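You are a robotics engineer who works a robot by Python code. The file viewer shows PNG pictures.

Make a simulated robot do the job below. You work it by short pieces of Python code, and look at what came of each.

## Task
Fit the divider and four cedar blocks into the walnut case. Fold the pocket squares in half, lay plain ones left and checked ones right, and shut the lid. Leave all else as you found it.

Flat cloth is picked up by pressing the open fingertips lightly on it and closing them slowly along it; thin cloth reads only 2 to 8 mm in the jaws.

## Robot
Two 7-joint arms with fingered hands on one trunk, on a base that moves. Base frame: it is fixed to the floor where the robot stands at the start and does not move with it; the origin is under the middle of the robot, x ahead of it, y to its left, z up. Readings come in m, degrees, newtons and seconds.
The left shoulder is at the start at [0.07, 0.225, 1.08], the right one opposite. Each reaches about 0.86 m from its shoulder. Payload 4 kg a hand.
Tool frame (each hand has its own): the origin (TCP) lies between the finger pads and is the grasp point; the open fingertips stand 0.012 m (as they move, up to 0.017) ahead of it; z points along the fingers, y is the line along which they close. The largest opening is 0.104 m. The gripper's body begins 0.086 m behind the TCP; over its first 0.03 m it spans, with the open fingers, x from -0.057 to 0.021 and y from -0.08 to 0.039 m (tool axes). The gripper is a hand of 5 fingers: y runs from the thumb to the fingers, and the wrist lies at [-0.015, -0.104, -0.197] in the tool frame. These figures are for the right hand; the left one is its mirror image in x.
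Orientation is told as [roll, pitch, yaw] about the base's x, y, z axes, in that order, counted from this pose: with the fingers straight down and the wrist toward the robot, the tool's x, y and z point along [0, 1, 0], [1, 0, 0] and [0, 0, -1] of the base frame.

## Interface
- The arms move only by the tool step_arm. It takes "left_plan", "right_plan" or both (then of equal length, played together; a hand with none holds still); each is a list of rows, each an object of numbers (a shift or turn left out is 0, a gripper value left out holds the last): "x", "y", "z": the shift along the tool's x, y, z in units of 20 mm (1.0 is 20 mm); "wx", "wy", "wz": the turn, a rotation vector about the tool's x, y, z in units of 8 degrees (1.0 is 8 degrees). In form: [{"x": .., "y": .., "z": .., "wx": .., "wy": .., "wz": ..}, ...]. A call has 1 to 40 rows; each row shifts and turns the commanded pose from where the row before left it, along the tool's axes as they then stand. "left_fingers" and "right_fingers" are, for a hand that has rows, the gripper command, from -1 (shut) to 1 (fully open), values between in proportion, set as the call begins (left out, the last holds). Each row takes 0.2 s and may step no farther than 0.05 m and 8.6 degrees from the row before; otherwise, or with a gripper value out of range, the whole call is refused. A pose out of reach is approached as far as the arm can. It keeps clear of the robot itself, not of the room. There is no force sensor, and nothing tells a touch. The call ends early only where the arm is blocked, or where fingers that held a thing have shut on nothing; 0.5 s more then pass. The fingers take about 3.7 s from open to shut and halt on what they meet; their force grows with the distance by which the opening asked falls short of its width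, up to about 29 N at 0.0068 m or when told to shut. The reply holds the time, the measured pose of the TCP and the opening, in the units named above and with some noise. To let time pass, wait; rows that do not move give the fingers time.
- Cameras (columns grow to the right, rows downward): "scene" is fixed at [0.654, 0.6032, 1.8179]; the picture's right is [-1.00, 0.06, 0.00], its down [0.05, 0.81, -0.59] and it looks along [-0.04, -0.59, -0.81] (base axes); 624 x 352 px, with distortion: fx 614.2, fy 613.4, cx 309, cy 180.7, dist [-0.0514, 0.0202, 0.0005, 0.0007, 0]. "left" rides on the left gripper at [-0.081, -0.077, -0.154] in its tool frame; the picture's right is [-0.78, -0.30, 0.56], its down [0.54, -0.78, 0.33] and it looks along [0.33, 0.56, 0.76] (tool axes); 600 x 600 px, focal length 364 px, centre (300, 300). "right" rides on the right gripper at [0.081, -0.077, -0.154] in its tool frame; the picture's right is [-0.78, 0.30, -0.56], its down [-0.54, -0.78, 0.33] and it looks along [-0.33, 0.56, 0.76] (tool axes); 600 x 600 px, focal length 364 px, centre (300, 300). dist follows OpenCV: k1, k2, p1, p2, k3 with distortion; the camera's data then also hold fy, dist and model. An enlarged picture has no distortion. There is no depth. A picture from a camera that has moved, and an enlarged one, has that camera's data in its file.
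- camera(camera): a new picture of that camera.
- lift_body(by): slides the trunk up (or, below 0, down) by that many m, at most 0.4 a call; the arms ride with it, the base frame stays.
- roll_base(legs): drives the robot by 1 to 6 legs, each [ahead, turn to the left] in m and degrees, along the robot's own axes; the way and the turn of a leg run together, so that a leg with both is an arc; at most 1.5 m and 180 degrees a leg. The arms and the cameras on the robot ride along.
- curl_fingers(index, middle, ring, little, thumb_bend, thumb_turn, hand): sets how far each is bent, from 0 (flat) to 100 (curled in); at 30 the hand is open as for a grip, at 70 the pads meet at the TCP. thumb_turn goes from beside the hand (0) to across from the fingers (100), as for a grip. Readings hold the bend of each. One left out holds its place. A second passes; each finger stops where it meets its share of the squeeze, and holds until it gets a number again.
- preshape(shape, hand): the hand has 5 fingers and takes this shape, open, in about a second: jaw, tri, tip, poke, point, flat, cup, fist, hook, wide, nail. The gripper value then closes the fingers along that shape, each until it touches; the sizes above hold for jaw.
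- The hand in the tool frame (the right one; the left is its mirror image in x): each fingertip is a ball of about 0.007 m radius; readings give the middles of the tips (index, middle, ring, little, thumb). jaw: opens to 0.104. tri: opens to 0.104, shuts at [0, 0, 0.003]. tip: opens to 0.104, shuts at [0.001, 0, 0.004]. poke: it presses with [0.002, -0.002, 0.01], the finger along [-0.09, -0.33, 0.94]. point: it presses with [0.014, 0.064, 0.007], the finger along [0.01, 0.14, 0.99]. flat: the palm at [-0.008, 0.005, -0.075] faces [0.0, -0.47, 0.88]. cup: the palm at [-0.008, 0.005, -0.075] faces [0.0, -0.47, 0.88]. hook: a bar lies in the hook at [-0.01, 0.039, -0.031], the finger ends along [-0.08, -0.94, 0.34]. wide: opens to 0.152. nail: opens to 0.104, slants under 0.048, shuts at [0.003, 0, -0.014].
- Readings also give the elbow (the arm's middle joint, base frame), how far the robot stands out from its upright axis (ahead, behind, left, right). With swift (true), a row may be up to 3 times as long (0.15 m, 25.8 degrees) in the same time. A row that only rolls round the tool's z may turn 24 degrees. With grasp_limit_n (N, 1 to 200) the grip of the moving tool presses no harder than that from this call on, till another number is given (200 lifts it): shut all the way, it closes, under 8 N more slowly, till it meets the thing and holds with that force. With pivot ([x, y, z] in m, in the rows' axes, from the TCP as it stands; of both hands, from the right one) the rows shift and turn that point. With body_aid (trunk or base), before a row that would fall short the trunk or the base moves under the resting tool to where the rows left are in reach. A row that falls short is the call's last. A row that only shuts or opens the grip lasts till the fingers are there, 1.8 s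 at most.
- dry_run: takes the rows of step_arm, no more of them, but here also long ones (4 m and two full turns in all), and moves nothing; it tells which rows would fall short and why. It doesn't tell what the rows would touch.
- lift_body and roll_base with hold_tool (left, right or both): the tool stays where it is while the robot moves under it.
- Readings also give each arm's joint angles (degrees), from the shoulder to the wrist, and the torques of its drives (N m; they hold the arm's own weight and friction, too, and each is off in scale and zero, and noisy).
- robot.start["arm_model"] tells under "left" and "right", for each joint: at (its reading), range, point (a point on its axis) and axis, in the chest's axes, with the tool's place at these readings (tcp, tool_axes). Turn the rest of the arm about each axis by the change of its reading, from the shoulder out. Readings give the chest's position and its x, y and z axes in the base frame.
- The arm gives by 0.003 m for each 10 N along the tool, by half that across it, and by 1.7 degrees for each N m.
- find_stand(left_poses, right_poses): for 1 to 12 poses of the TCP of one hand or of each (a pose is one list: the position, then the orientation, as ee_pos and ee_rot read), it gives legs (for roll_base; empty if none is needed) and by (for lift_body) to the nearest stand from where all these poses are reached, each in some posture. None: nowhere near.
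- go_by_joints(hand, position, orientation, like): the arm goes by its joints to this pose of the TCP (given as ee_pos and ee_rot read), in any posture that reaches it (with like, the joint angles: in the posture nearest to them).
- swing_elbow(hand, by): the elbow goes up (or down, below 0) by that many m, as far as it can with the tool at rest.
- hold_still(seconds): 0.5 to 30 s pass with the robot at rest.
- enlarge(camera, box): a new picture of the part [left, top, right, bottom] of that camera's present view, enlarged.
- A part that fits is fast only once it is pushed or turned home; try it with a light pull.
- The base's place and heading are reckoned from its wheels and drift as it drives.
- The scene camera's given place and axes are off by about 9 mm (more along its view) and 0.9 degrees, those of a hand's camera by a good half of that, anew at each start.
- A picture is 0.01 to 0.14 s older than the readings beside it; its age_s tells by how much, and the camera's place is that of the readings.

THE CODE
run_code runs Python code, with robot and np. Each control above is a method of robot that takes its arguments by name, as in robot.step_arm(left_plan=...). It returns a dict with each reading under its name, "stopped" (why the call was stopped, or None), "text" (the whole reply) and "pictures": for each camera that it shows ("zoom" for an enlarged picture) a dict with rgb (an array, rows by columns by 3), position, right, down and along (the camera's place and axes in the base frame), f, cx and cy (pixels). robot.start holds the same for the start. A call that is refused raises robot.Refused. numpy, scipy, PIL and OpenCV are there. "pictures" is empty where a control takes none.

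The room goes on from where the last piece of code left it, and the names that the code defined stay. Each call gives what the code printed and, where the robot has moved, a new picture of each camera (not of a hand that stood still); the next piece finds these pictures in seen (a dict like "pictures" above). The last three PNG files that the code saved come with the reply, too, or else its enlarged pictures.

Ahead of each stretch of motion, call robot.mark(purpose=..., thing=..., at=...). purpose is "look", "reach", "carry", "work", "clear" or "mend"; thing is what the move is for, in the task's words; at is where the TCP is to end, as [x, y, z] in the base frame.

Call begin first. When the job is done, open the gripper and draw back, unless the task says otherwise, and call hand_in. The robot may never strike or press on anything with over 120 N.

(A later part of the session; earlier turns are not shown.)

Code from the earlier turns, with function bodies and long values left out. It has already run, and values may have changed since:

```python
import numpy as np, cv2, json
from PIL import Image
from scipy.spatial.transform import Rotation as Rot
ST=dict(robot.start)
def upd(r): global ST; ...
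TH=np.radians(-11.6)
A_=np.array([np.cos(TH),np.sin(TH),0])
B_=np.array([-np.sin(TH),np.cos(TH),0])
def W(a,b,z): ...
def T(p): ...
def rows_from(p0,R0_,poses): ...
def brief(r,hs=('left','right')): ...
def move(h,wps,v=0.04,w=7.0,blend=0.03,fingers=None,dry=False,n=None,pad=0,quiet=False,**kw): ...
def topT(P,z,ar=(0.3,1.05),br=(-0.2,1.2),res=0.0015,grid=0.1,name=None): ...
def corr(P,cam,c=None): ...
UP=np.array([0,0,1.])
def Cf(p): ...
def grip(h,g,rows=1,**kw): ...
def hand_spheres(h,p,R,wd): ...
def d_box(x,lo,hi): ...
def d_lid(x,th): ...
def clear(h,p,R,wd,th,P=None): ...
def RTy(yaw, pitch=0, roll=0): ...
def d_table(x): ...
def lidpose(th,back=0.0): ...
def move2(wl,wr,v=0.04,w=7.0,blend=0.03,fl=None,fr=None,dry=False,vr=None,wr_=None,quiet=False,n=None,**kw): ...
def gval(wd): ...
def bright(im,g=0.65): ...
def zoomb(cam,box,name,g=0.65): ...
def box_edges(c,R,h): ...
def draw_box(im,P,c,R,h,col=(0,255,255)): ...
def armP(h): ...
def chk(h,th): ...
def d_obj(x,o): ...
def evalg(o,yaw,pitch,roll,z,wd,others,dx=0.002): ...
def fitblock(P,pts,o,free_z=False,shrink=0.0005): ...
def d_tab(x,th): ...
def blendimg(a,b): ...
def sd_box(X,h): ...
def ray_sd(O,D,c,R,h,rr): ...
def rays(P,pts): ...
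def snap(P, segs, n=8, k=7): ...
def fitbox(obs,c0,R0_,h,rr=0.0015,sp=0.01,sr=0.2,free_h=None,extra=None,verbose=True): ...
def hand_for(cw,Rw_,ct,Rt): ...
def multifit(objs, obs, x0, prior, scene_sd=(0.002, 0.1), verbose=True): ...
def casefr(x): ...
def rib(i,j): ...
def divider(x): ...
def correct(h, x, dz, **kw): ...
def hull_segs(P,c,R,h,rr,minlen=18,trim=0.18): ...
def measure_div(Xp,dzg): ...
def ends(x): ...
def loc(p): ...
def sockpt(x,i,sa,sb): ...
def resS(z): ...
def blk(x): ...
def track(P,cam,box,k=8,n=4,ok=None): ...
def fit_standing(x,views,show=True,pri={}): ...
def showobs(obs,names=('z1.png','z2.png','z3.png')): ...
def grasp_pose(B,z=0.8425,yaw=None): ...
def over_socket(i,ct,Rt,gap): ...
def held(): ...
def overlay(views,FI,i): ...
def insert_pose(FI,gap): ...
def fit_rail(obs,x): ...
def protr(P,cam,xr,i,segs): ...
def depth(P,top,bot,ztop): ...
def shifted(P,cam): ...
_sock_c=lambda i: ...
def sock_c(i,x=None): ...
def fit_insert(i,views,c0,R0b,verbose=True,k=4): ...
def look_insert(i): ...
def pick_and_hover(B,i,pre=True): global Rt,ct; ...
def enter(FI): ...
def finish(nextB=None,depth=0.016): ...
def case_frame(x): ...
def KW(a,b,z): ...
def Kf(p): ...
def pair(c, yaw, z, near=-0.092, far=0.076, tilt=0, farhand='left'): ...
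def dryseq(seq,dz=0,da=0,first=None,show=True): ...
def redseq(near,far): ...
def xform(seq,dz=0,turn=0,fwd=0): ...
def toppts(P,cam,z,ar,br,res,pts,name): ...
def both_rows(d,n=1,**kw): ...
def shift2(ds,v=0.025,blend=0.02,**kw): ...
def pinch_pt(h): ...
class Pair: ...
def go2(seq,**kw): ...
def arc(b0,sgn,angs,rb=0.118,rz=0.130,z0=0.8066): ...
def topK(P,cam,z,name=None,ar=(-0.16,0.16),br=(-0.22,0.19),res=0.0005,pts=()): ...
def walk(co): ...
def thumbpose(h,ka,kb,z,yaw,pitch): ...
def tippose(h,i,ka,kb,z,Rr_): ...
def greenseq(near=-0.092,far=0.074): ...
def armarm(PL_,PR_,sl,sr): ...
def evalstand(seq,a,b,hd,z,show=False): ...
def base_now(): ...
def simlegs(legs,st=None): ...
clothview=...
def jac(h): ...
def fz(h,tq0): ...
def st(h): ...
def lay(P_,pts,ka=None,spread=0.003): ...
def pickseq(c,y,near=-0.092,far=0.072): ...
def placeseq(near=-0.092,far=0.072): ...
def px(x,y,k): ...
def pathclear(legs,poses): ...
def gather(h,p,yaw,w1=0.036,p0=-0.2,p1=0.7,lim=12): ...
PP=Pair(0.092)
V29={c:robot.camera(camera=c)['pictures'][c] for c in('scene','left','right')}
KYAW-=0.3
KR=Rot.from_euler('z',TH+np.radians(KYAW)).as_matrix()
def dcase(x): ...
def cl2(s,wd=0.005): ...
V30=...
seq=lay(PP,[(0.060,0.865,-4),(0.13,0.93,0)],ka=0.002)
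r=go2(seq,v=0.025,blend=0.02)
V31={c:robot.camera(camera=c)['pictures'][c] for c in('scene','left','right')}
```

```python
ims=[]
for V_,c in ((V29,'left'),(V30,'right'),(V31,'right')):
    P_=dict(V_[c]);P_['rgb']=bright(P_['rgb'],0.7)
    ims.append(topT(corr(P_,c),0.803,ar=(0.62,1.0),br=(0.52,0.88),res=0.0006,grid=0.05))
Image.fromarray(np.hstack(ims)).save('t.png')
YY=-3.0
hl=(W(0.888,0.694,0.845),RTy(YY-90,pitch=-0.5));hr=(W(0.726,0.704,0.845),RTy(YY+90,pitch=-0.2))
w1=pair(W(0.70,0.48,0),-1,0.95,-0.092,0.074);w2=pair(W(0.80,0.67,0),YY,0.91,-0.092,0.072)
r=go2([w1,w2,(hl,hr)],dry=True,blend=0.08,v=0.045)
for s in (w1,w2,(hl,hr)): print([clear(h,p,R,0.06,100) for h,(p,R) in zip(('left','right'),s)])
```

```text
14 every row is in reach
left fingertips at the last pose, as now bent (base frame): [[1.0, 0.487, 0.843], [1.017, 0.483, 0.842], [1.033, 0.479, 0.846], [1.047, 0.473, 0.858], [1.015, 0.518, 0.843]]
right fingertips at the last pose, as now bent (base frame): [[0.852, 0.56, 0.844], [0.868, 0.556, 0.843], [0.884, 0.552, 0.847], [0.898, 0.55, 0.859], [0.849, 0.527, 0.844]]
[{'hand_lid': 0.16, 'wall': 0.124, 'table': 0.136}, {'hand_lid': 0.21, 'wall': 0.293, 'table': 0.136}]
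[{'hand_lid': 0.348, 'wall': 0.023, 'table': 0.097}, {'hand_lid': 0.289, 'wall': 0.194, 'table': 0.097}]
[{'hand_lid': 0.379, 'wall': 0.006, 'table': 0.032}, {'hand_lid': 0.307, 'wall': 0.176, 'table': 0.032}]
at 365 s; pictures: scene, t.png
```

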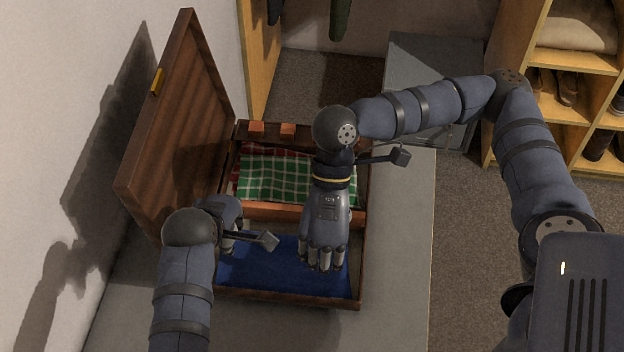

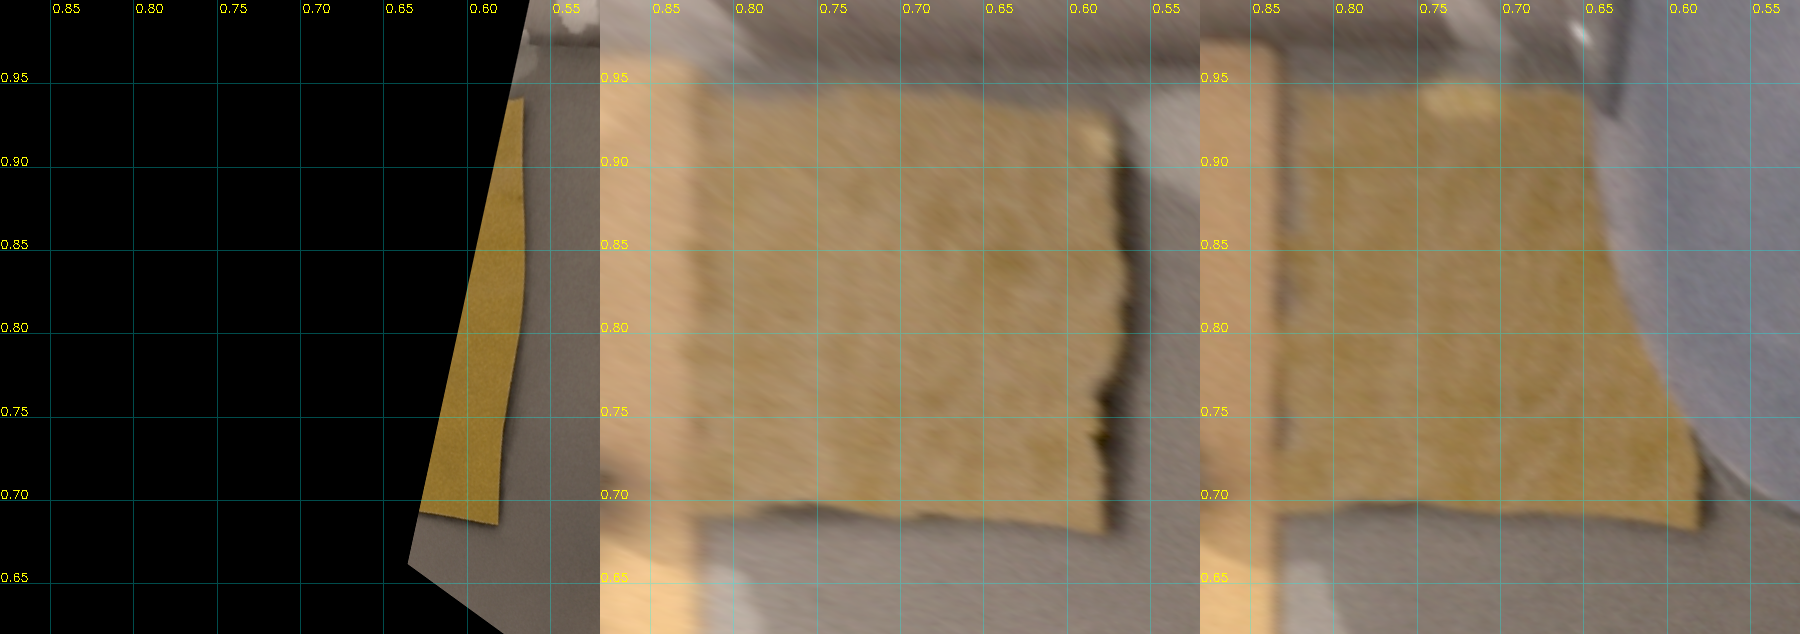

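```python
YY=-4.0
hl=(W(0.891,0.692,0.845),RTy(YY-90,pitch=-0.5));hr=(W(0.727,0.705,0.845),RTy(YY+90,pitch=-0.2))
robot.mark(purpose='reach',thing='yellow plain pocket square',at=W(0.727,0.705,0.81).tolist())
r=go2([w1,w2,(hl,hr)],blend=0.08,v=0.042,fl=gval(0.058),fr=gval(0.068))
TQ={h:np.array(ST[h+'_joint torques']) for h in('left','right')}
V32={c:robot.camera(camera=c)['pictures'][c] for c in('left','right')}
clothview(V32,(0.65,0.99),(0.53,0.88),'t.png',res=0.0004)
```

```text
left pos [1.0126 0.498  0.8461] T [0.8918 0.6914 0.8461] rot [-0.2, -0.4, -105.7] w 0.0574 q [72.8, 52.9, -75.1, 66.4, 115.8, -73.7, -73.0] elb [0.803, 0.775, 1.063]
right pos [0.8544 0.5446 0.847 ] T [0.7274 0.7053 0.847 ] rot [0.2, -0.2, 74.5] w 0.0653 q [77.7, -18.0, -88.4, 58.9, 94.8, -55.2, -29.7] elb [0.629, 0.213, 1.056]
stopped None clock 368.4 chest [0.3435, 0.4711, 1.1216] base [0.342, 0.4758, -26.5]
at 368 s; pictures: scene, right, left, t.png
```

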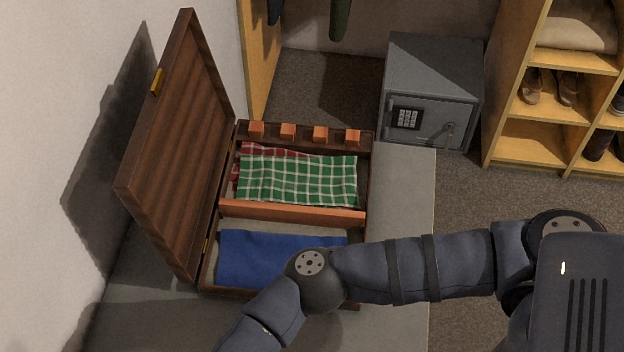

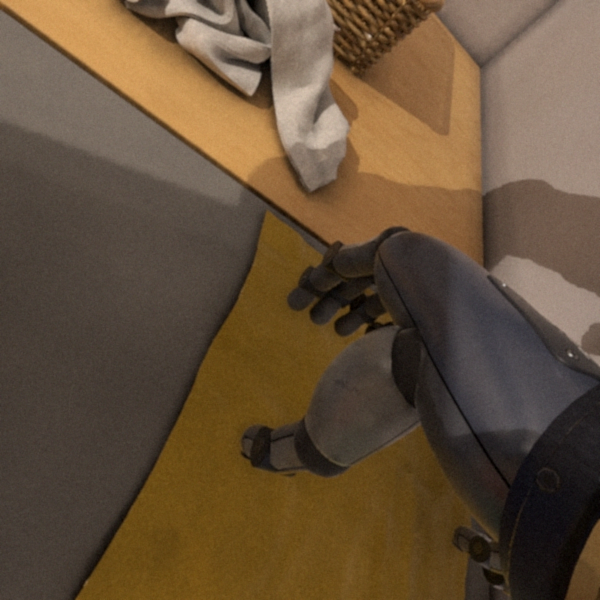

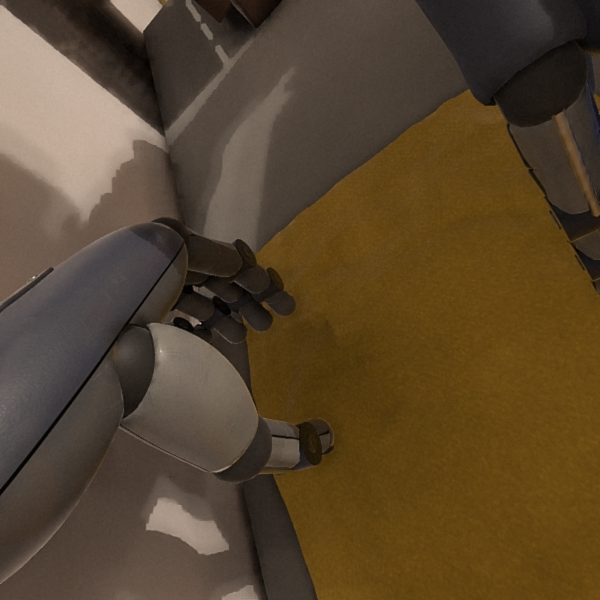

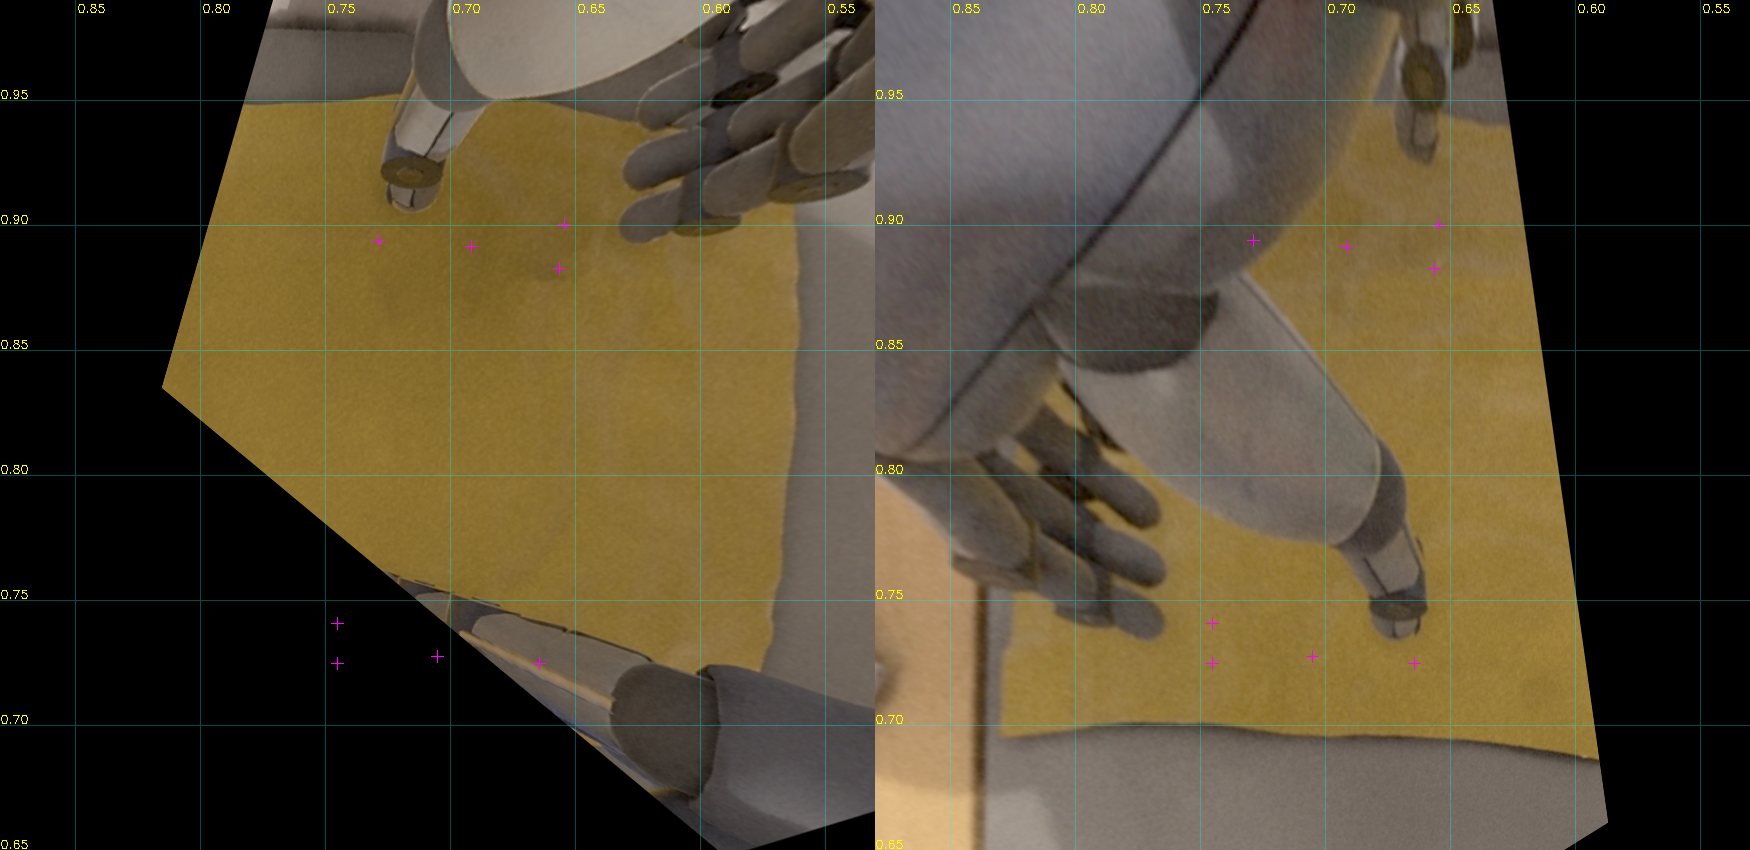

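```python
pR=W(0.729,0.7035,0.8096)
r=move2([(W(0.896,0.690,0.828),hl[1])],[(pR,RTy(YY+90,pitch=-0.3))],n=5,quiet=True)
st('right')
robot.mark(purpose='work',thing='yellow plain pocket square: pinch its centre line',at=pR.tolist())
r=gather('right',pR,YY,p0=-0.3,p1=0.4);st('right')
V32={c:robot.camera(camera=c)['pictures'][c] for c in('left','right')}
clothview(V32,(0.65,0.99),(0.53,0.88),'t.png',res=0.0004)
zoomb('right',[150,230,400,480],'z1.png',0.6)
```

```text
right stop None w 0.0654 [45.0, 44.0, 44.0, 45.0, 45.0, 99.0] t 369.9 [0.7288 0.7042 0.8113] [-0.3, -0.4, 74.5] Fz 3.3 [[0.7262, 0.744, 0.8075], [0.7423, 0.7441, 0.8078], [0.7261, 0.6633, 0.8087]]
right stop None w 0.0236 [64.0, 63.0, 67.0, 67.0, 60.0, 100.0] t 371.8 [0.7285 0.7057 0.8113] [-0.3, -0.4, 74.4] Fz 5.5 [[0.7233, 0.7225, 0.8069], [0.7404, 0.7229, 0.808], [0.7275, 0.6872, 0.8087]]
at 372 s; pictures: scene, right, left, t.png, z1.png
```

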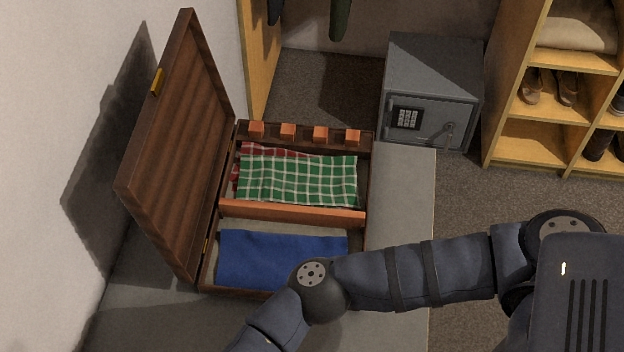

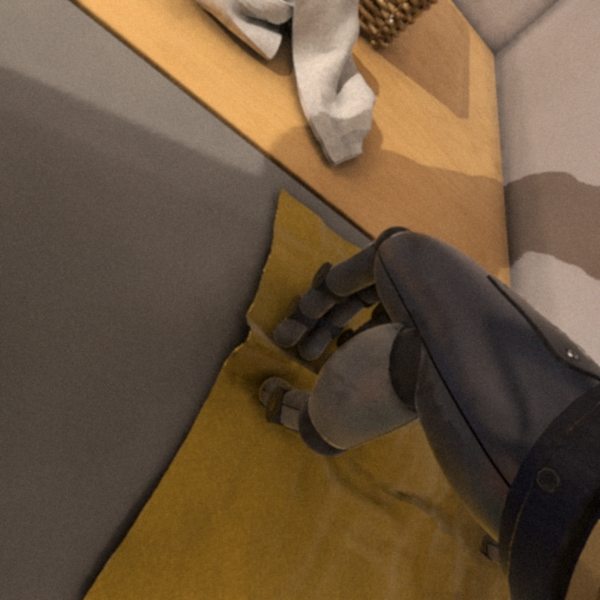

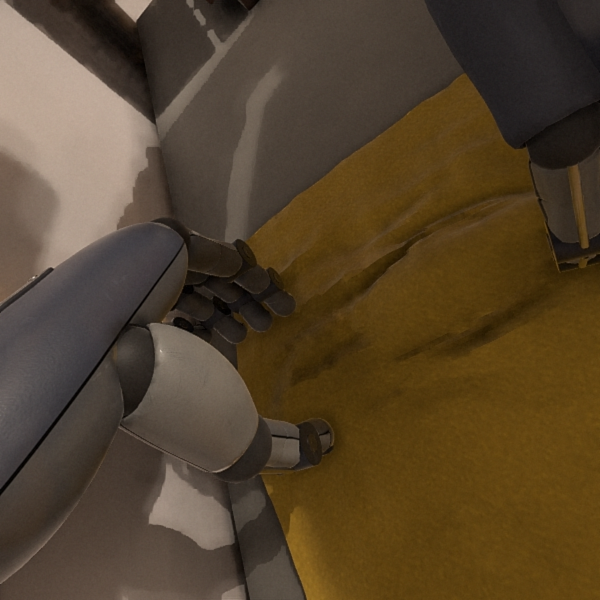

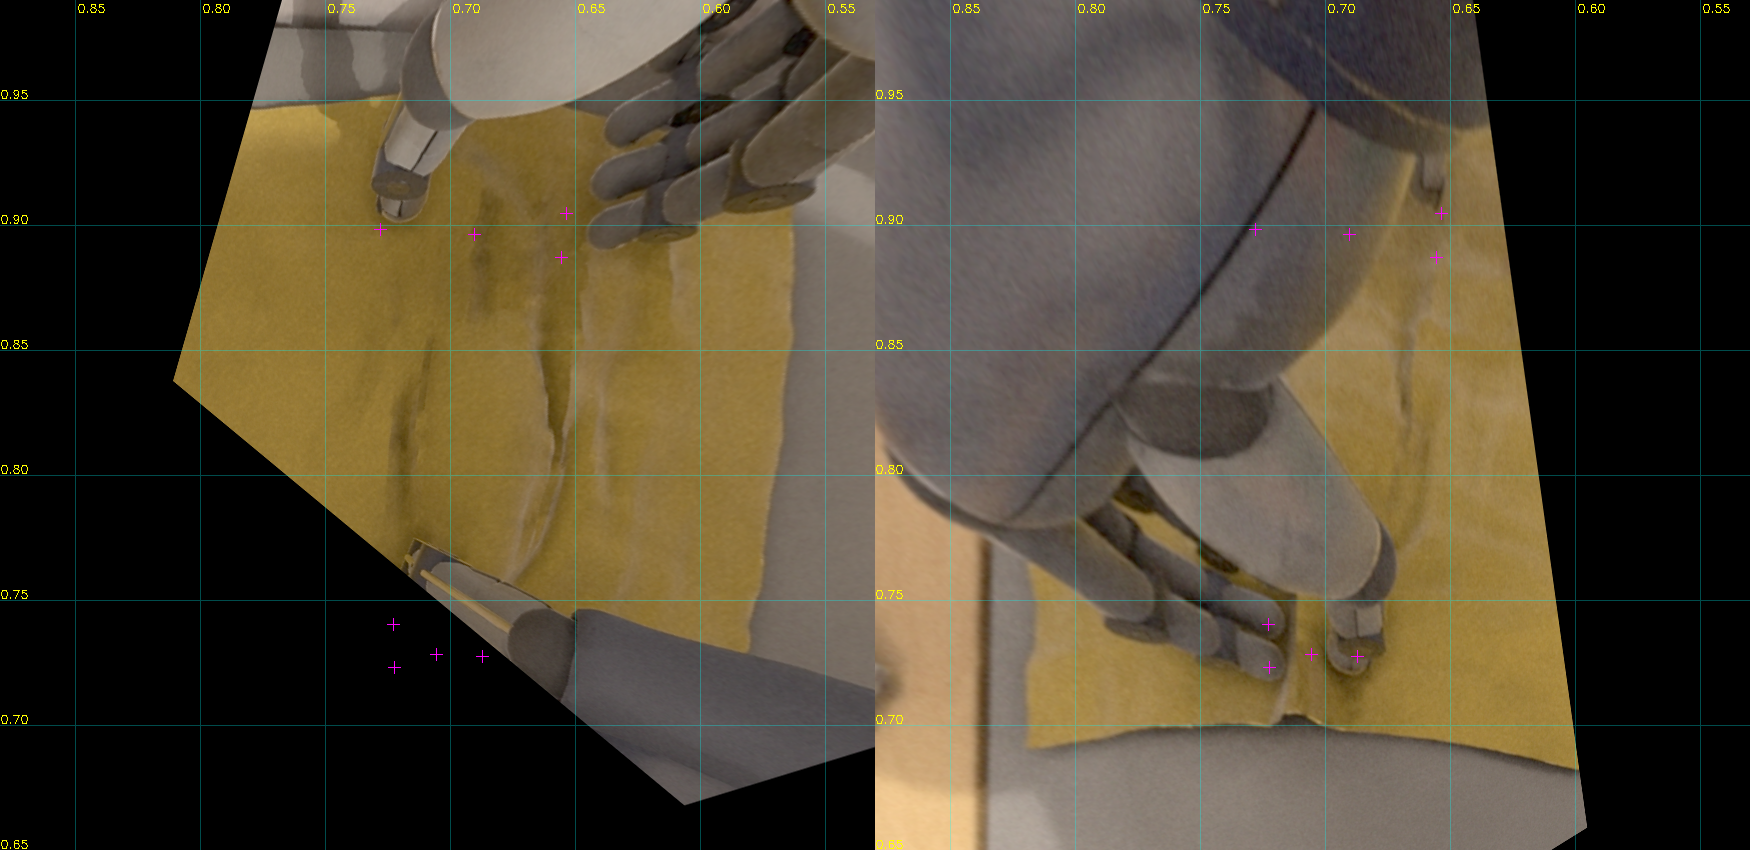

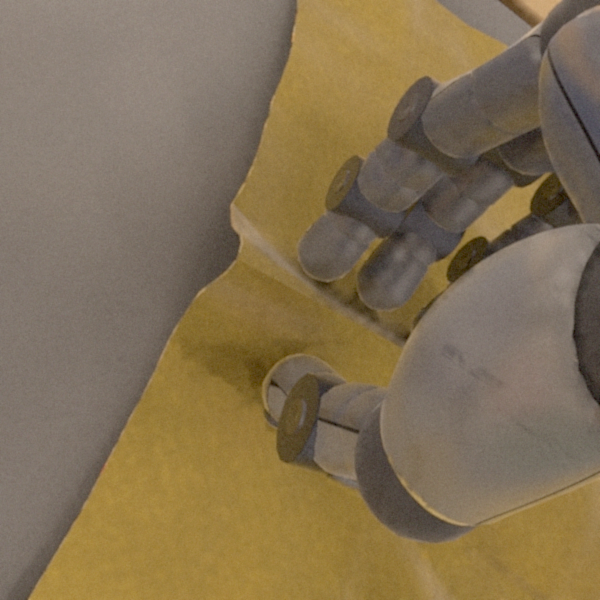

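```python
rows=rows_from(pR,RTy(YY+90,pitch=0.4),[(pR+UP*0.0003,RTy(YY+90,pitch=-2.0))])+[dict(x=0.)]
r=upd(robot.step_arm(right_plan=rows));st('right')
r=grip('right',-1,rows=2,grasp_limit_n=12);st('right')
V32={c:robot.camera(camera=c)['pictures'][c] for c in('left','right')}
clothview(V32,(0.65,0.99),(0.53,0.88),'t.png',res=0.0004)
zoomb('right',[150,230,400,480],'z1.png',0.6)
```

```text
right stop None w 0.02 [66.0, 64.0, 68.0, 69.0, 61.0, 100.0] t 372.7 [0.7287 0.704  0.8117] [-0.5, -2.1, 74.5] Fz 3.4 [[0.7245, 0.7172, 0.8079], [0.7408, 0.718, 0.8088], [0.7259, 0.6862, 0.8089]]
right stop None w 0.0089 [71.0, 70.0, 70.0, 71.0, 66.0, 100.0] t 373.8 [0.7294 0.704  0.8105] [-0.4, -2.1, 74.5] Fz 0.5 [[0.7244, 0.7108, 0.8079], [0.7413, 0.7115, 0.8086], [0.7273, 0.6963, 0.8093]]
at 374 s; pictures: scene, right, t.png, z1.png
```

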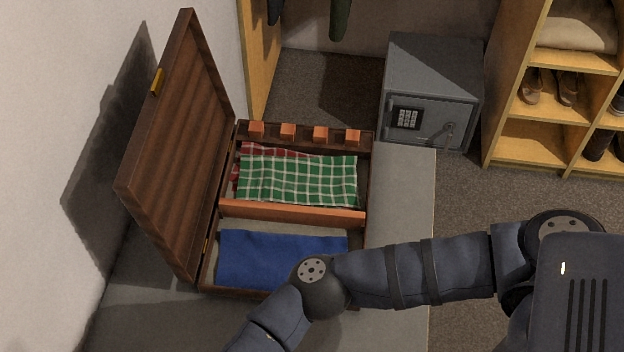

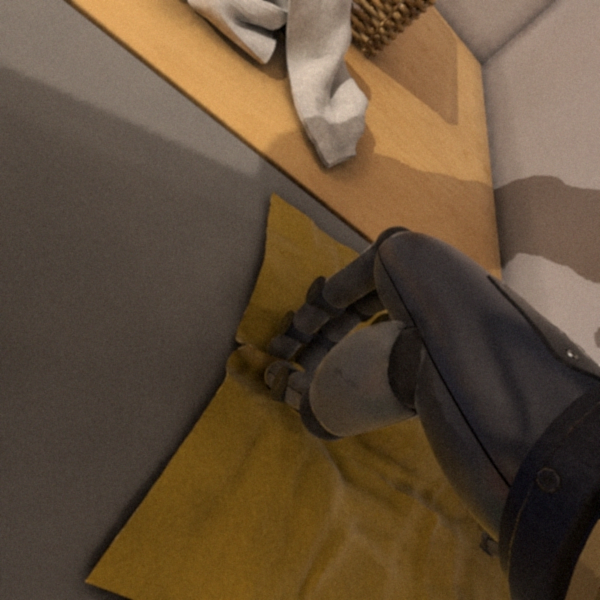

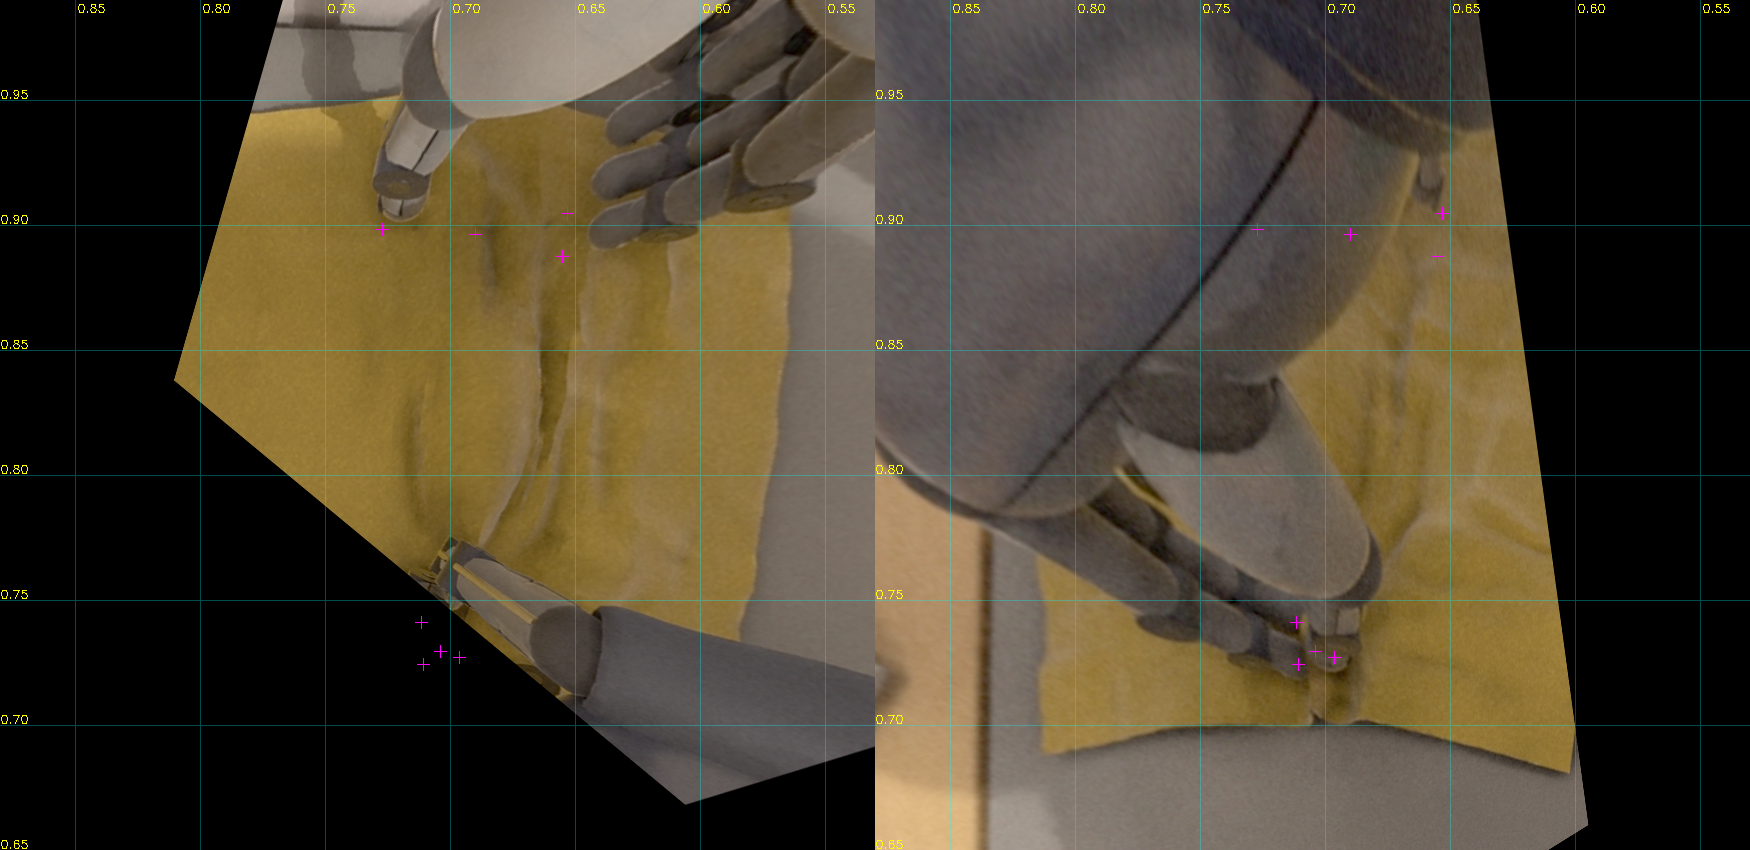

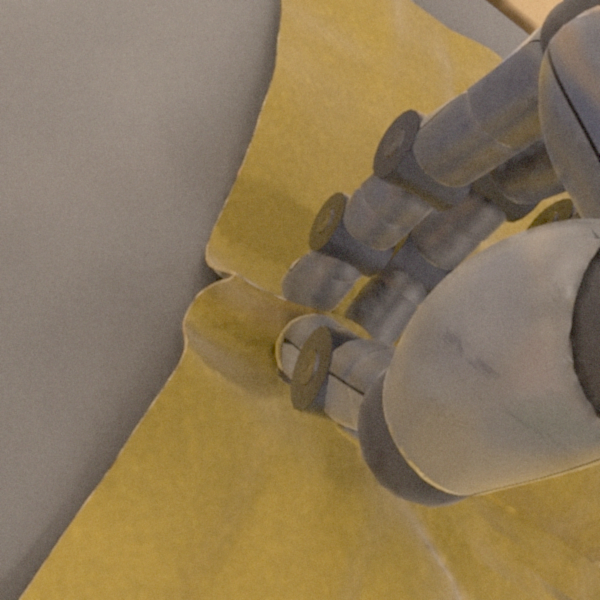

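```python
r=upd(robot.step_arm(right_plan=[dict(x=0.)]*2+[dict(z=-0.25)]*3,right_fingers=-1));st('right')
V32={c:robot.camera(camera=c)['pictures'][c] for c in('left','right')}
clothview(V32,(0.65,0.99),(0.53,0.88),'t.png',res=0.0004)
zoomb('right',[150,230,400,480],'z1.png',0.6)
```

```text
right stop None w 0.002 [70.0, 71.0, 71.0, 72.0, 67.0, 100.0] t 375.8 [0.7297 0.7037 0.8242] [-0.5, -2.1, 74.4] Fz -0.1 [[0.7234, 0.7091, 0.8201], [0.7416, 0.7083, 0.8216], [0.7282, 0.6953, 0.8217]]
at 376 s; pictures: scene, right, t.png, z1.png
```

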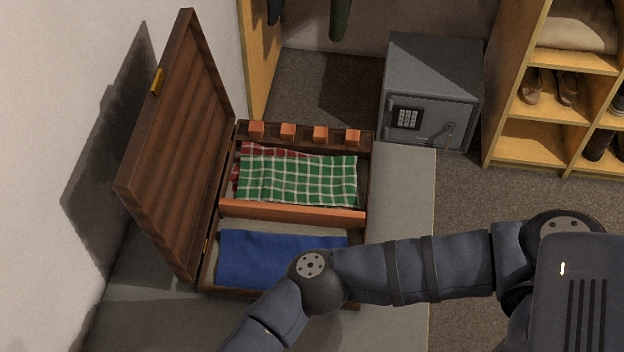

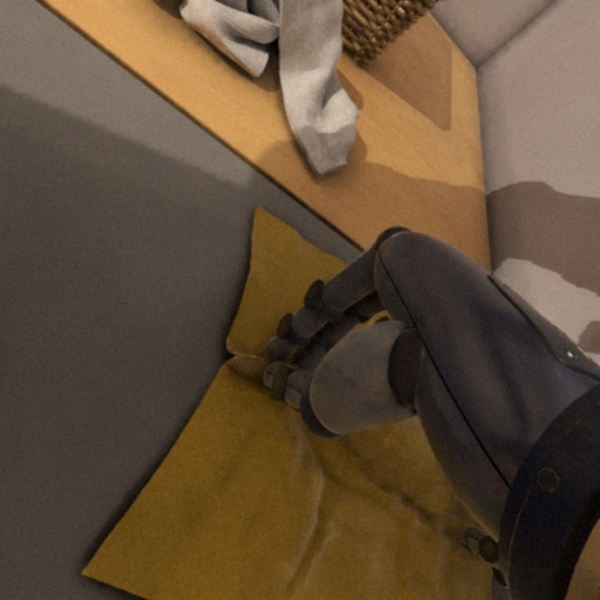

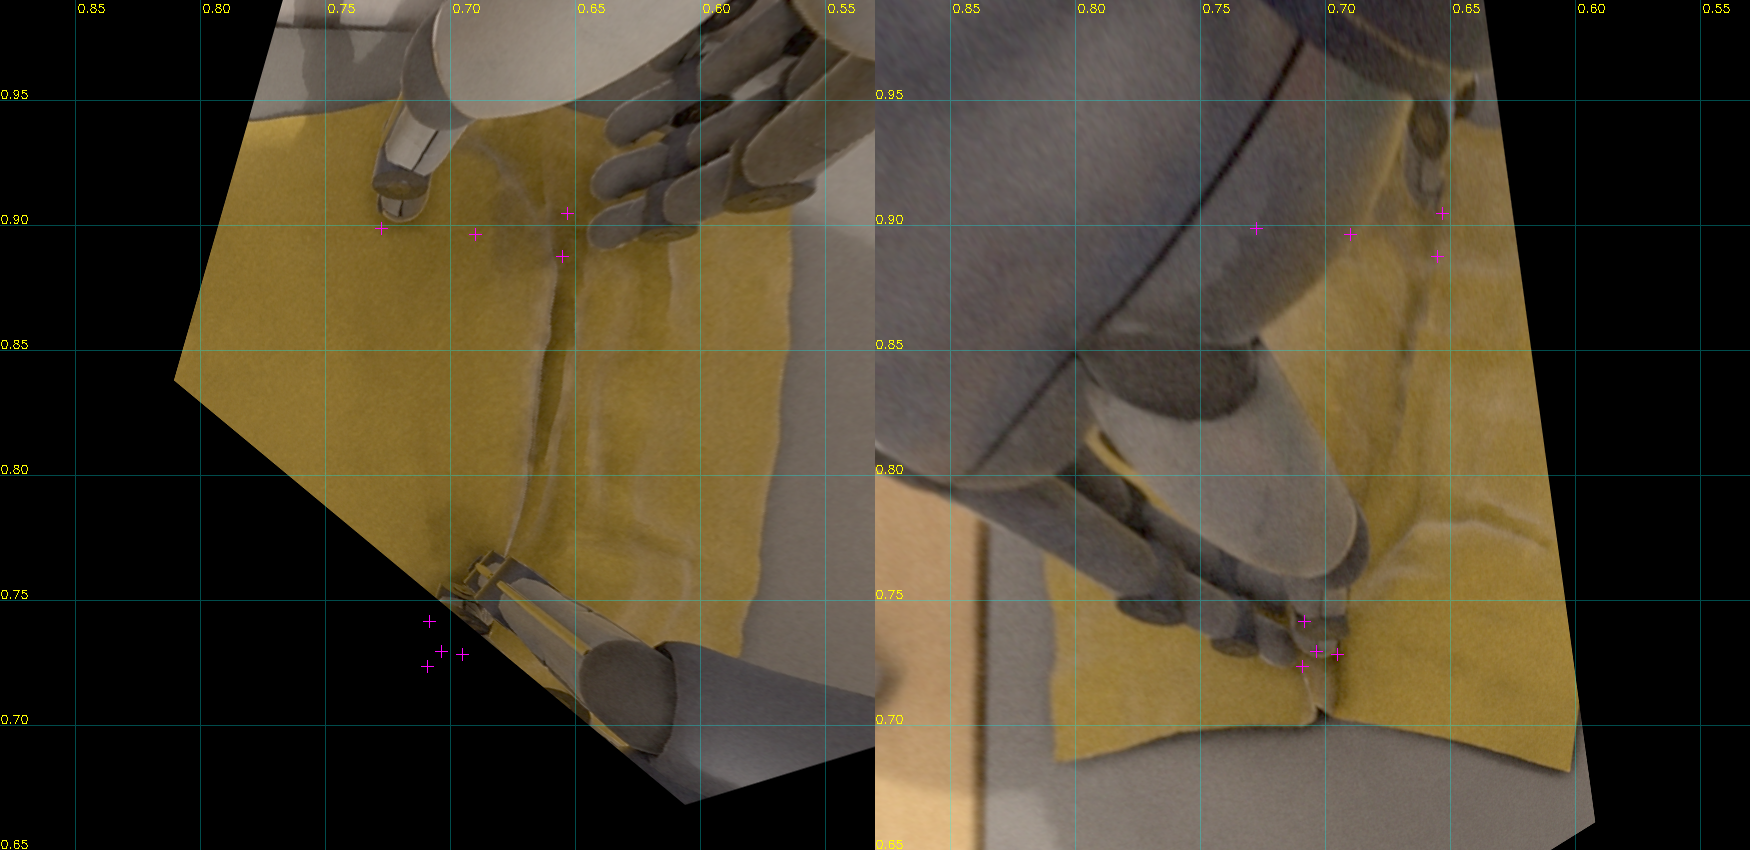

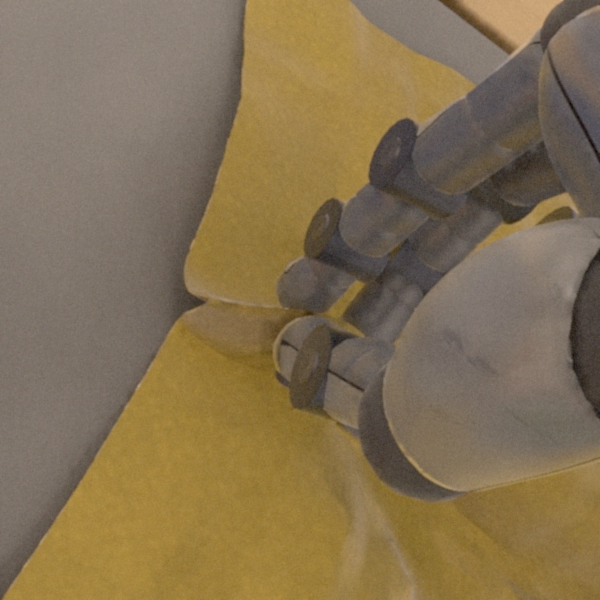

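```python
pL=W(0.896,0.6865,0.8100)
robot.mark(purpose='work',thing='yellow plain pocket square: pinch its centre line',at=pL.tolist())
r=move('left',[(pL,RTy(YY-90,pitch=-0.6))],n=3,pad=1,quiet=True);st('left')
r=gather('left',pL,YY,w1=0.032,p0=-0.6,p1=-0.3);st('left')
V32={c:robot.camera(camera=c)['pictures'][c] for c in('left','right')}
clothview(V32,(0.65,0.99),(0.53,0.88),'t.png',res=0.0004)
zoomb('left',[200,230,450,480],'z1.png',0.6)
```

```text
left stop None w 0.0578 [48.0, 48.0, 48.0, 47.0, 48.0, 100.0] t 377.0 [0.8962 0.6868 0.812 ] [0.4, -0.2, -105.6] Fz 1.9 [[0.8874, 0.652, 0.8083], [0.9048, 0.6498, 0.8081], [0.8983, 0.7242, 0.8081]]
left stop None w 0.0216 [65.0, 63.0, 67.0, 67.0, 61.0, 100.0] t 378.9 [0.896  0.6863 0.8115] [0.3, -0.4, -105.7] Fz 1.2 [[0.8893, 0.6717, 0.8088], [0.9057, 0.6683, 0.8081], [0.8968, 0.7019, 0.8097]]
at 379 s; pictures: scene, left, t.png, z1.png
```

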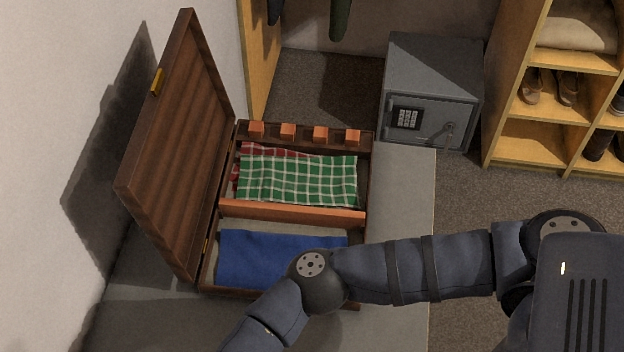

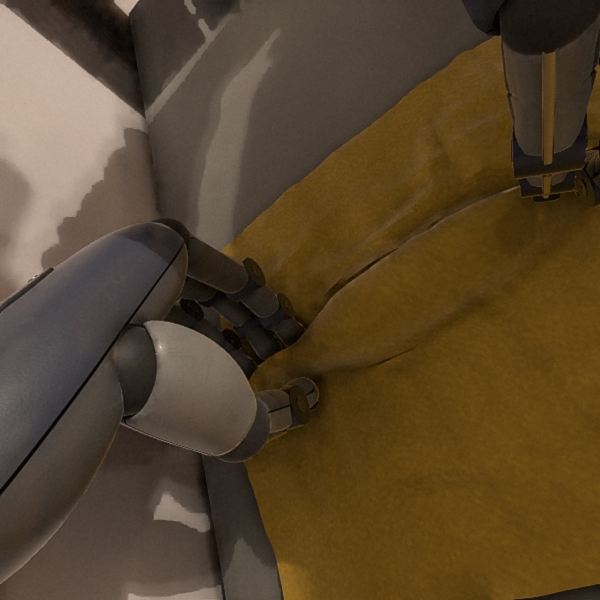

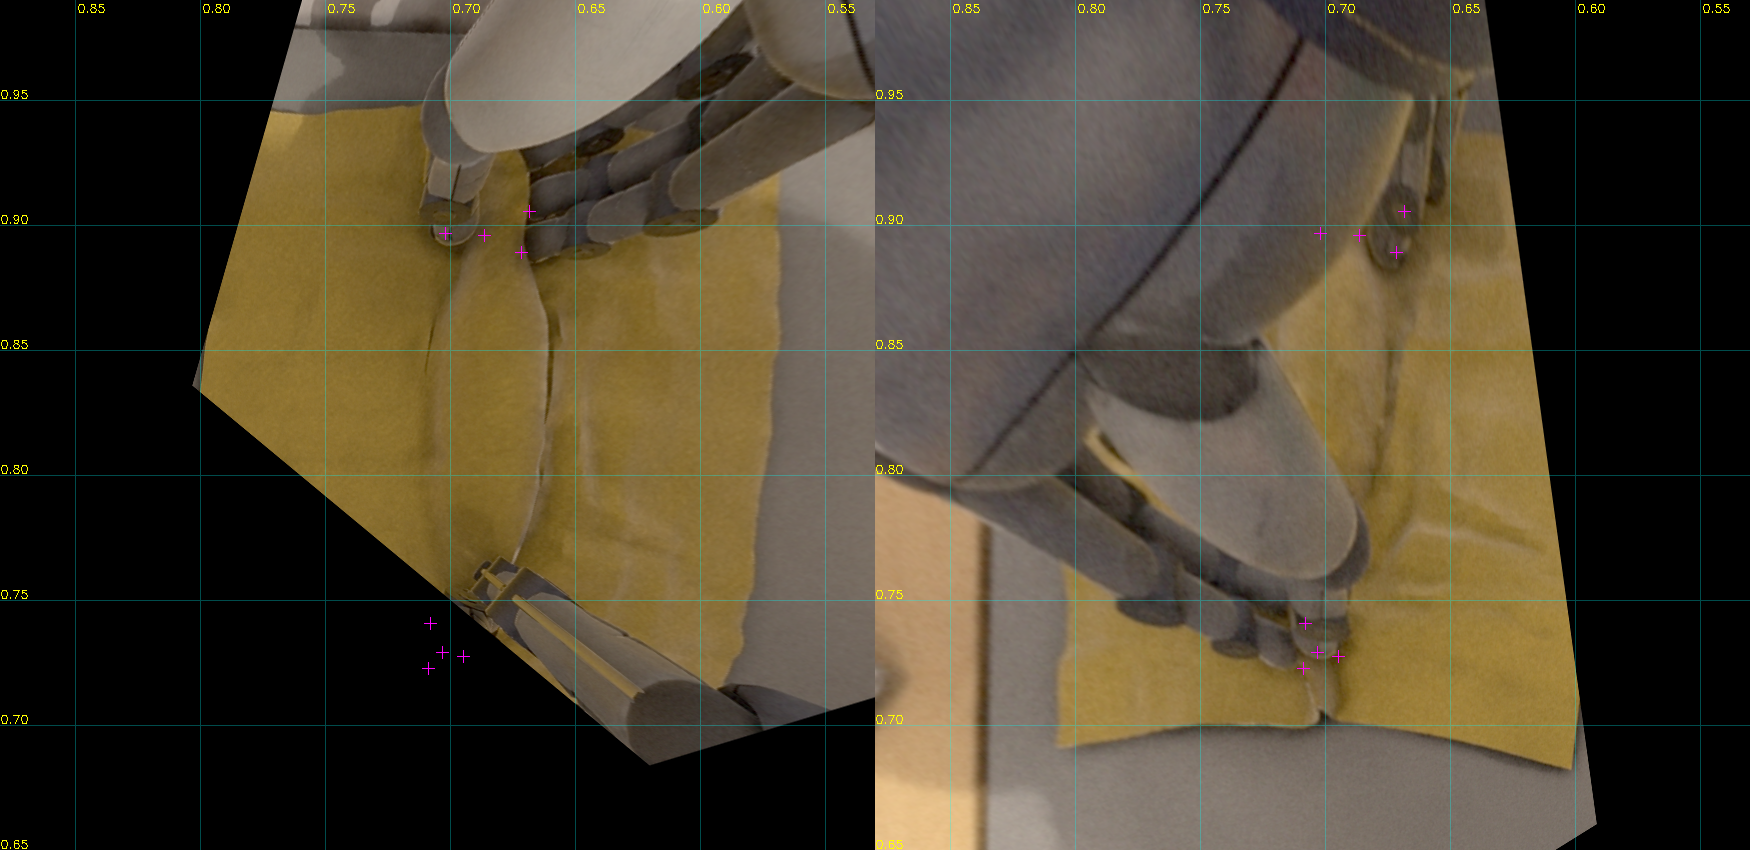

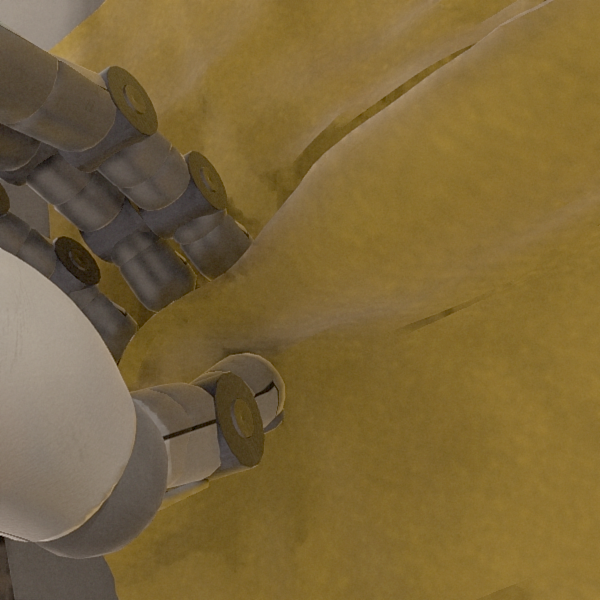

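```python
r=grip('left',-1,rows=4,grasp_limit_n=12);st('left')
V32={c:robot.camera(camera=c)['pictures'][c] for c in('left','right')}
clothview(V32,(0.65,0.99),(0.53,0.88),'t.png',res=0.0004)
PP=Pair(0.093)
# level the two pinches and stand the right hand upright on the way
for h in PP.rel:
    o_,R_=PP.rel[h];o_=o_.copy();o_[2]=0;PP.rel[h]=(o_,R_)
y0=np.degrees(np.arctan2(PP.F[1,0],PP.F[0,0])-TH);print(np.round(T(PP.o),4),y0,{h:np.round(PP.rel[h][0],4) for h in PP.rel})
seq=[PP.at(PP.o+UP*0.04-A_*0.003,y0,spread=0.001),PP.at(PP.o+UP*0.115-A_*0.03-B_*0.02,y0+1,spread=0.002),PP.at(W(0.655,0.46,0.955),KYAW,spread=0.003)]
r=go2(seq,dry=True,v=0.026,blend=0.05)
if 'every row' in r['text']:
    robot.mark(purpose='carry',thing='yellow plain pocket square',at=KW(0.08,0.058,0.83).tolist())
    r=go2(seq,v=0.026,blend=0.05,fl=-1,fr=-1)
    V33={c:robot.camera(camera=c)['pictures'][c] for c in('scene','left','right')}
    Image.fromarray(np.hstack([bright(V33['left']['rgb'],0.6),bright(V33['right']['rgb'],0.6)])).save('h.png')
```

```text
left stop None w 0.0076 [70.0, 70.0, 70.0, 71.0, 67.0, 100.0] t 380.5 [0.8957 0.6867 0.8117] [0.3, -0.4, -105.7] Fz 1.3 [[0.8896, 0.6787, 0.8084], [0.9062, 0.6787, 0.8093], [0.895, 0.6918, 0.8117]]
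[0.8214 0.6927 0.8183] -5.636449359613709 {'left': array([0.0745, 0.0014, 0.    ]), 'right': array([-0.0931,  0.0018,  0.    ])}
16 every row is in reach
left fingertips at the last pose, as now bent (base frame): [[0.802, 0.298, 0.95], [0.819, 0.296, 0.951], [0.836, 0.295, 0.952], [0.851, 0.291, 0.965], [0.809, 0.31, 0.953]]
right fingertips at the last pose, as now bent (base frame): [[0.635, 0.345, 0.951], [0.653, 0.342, 0.952], [0.669, 0.334, 0.954], [0.683, 0.333, 0.967], [0.639, 0.33, 0.953]]
left pos [0.8096 0.305  0.9537] T [0.7317 0.4616 0.9537] rot [0.3, -0.3, -99.6] w 0.0008 q [87.3, 42.6, -80.8, 107.8, 95.7, -60.6, -9.4] elb [0.828, 0.714, 1.11]
right pos [0.6417 0.3391 0.9551] T [0.5604 0.4612 0.9551] rot [-0.1, -2.0, 80.2] w 0.0019 q [87.3, 34.5, -81.0, 124.8, 104.0, -60.0, -18.8] elb [0.483, -0.04, 1.108]
stopped None clock 384.2 chest [0.3436, 0.4712, 1.1184] base [0.342, 0.4758, -26.4]
at 385 s; pictures: scene, right, left, t.png, h.png
```

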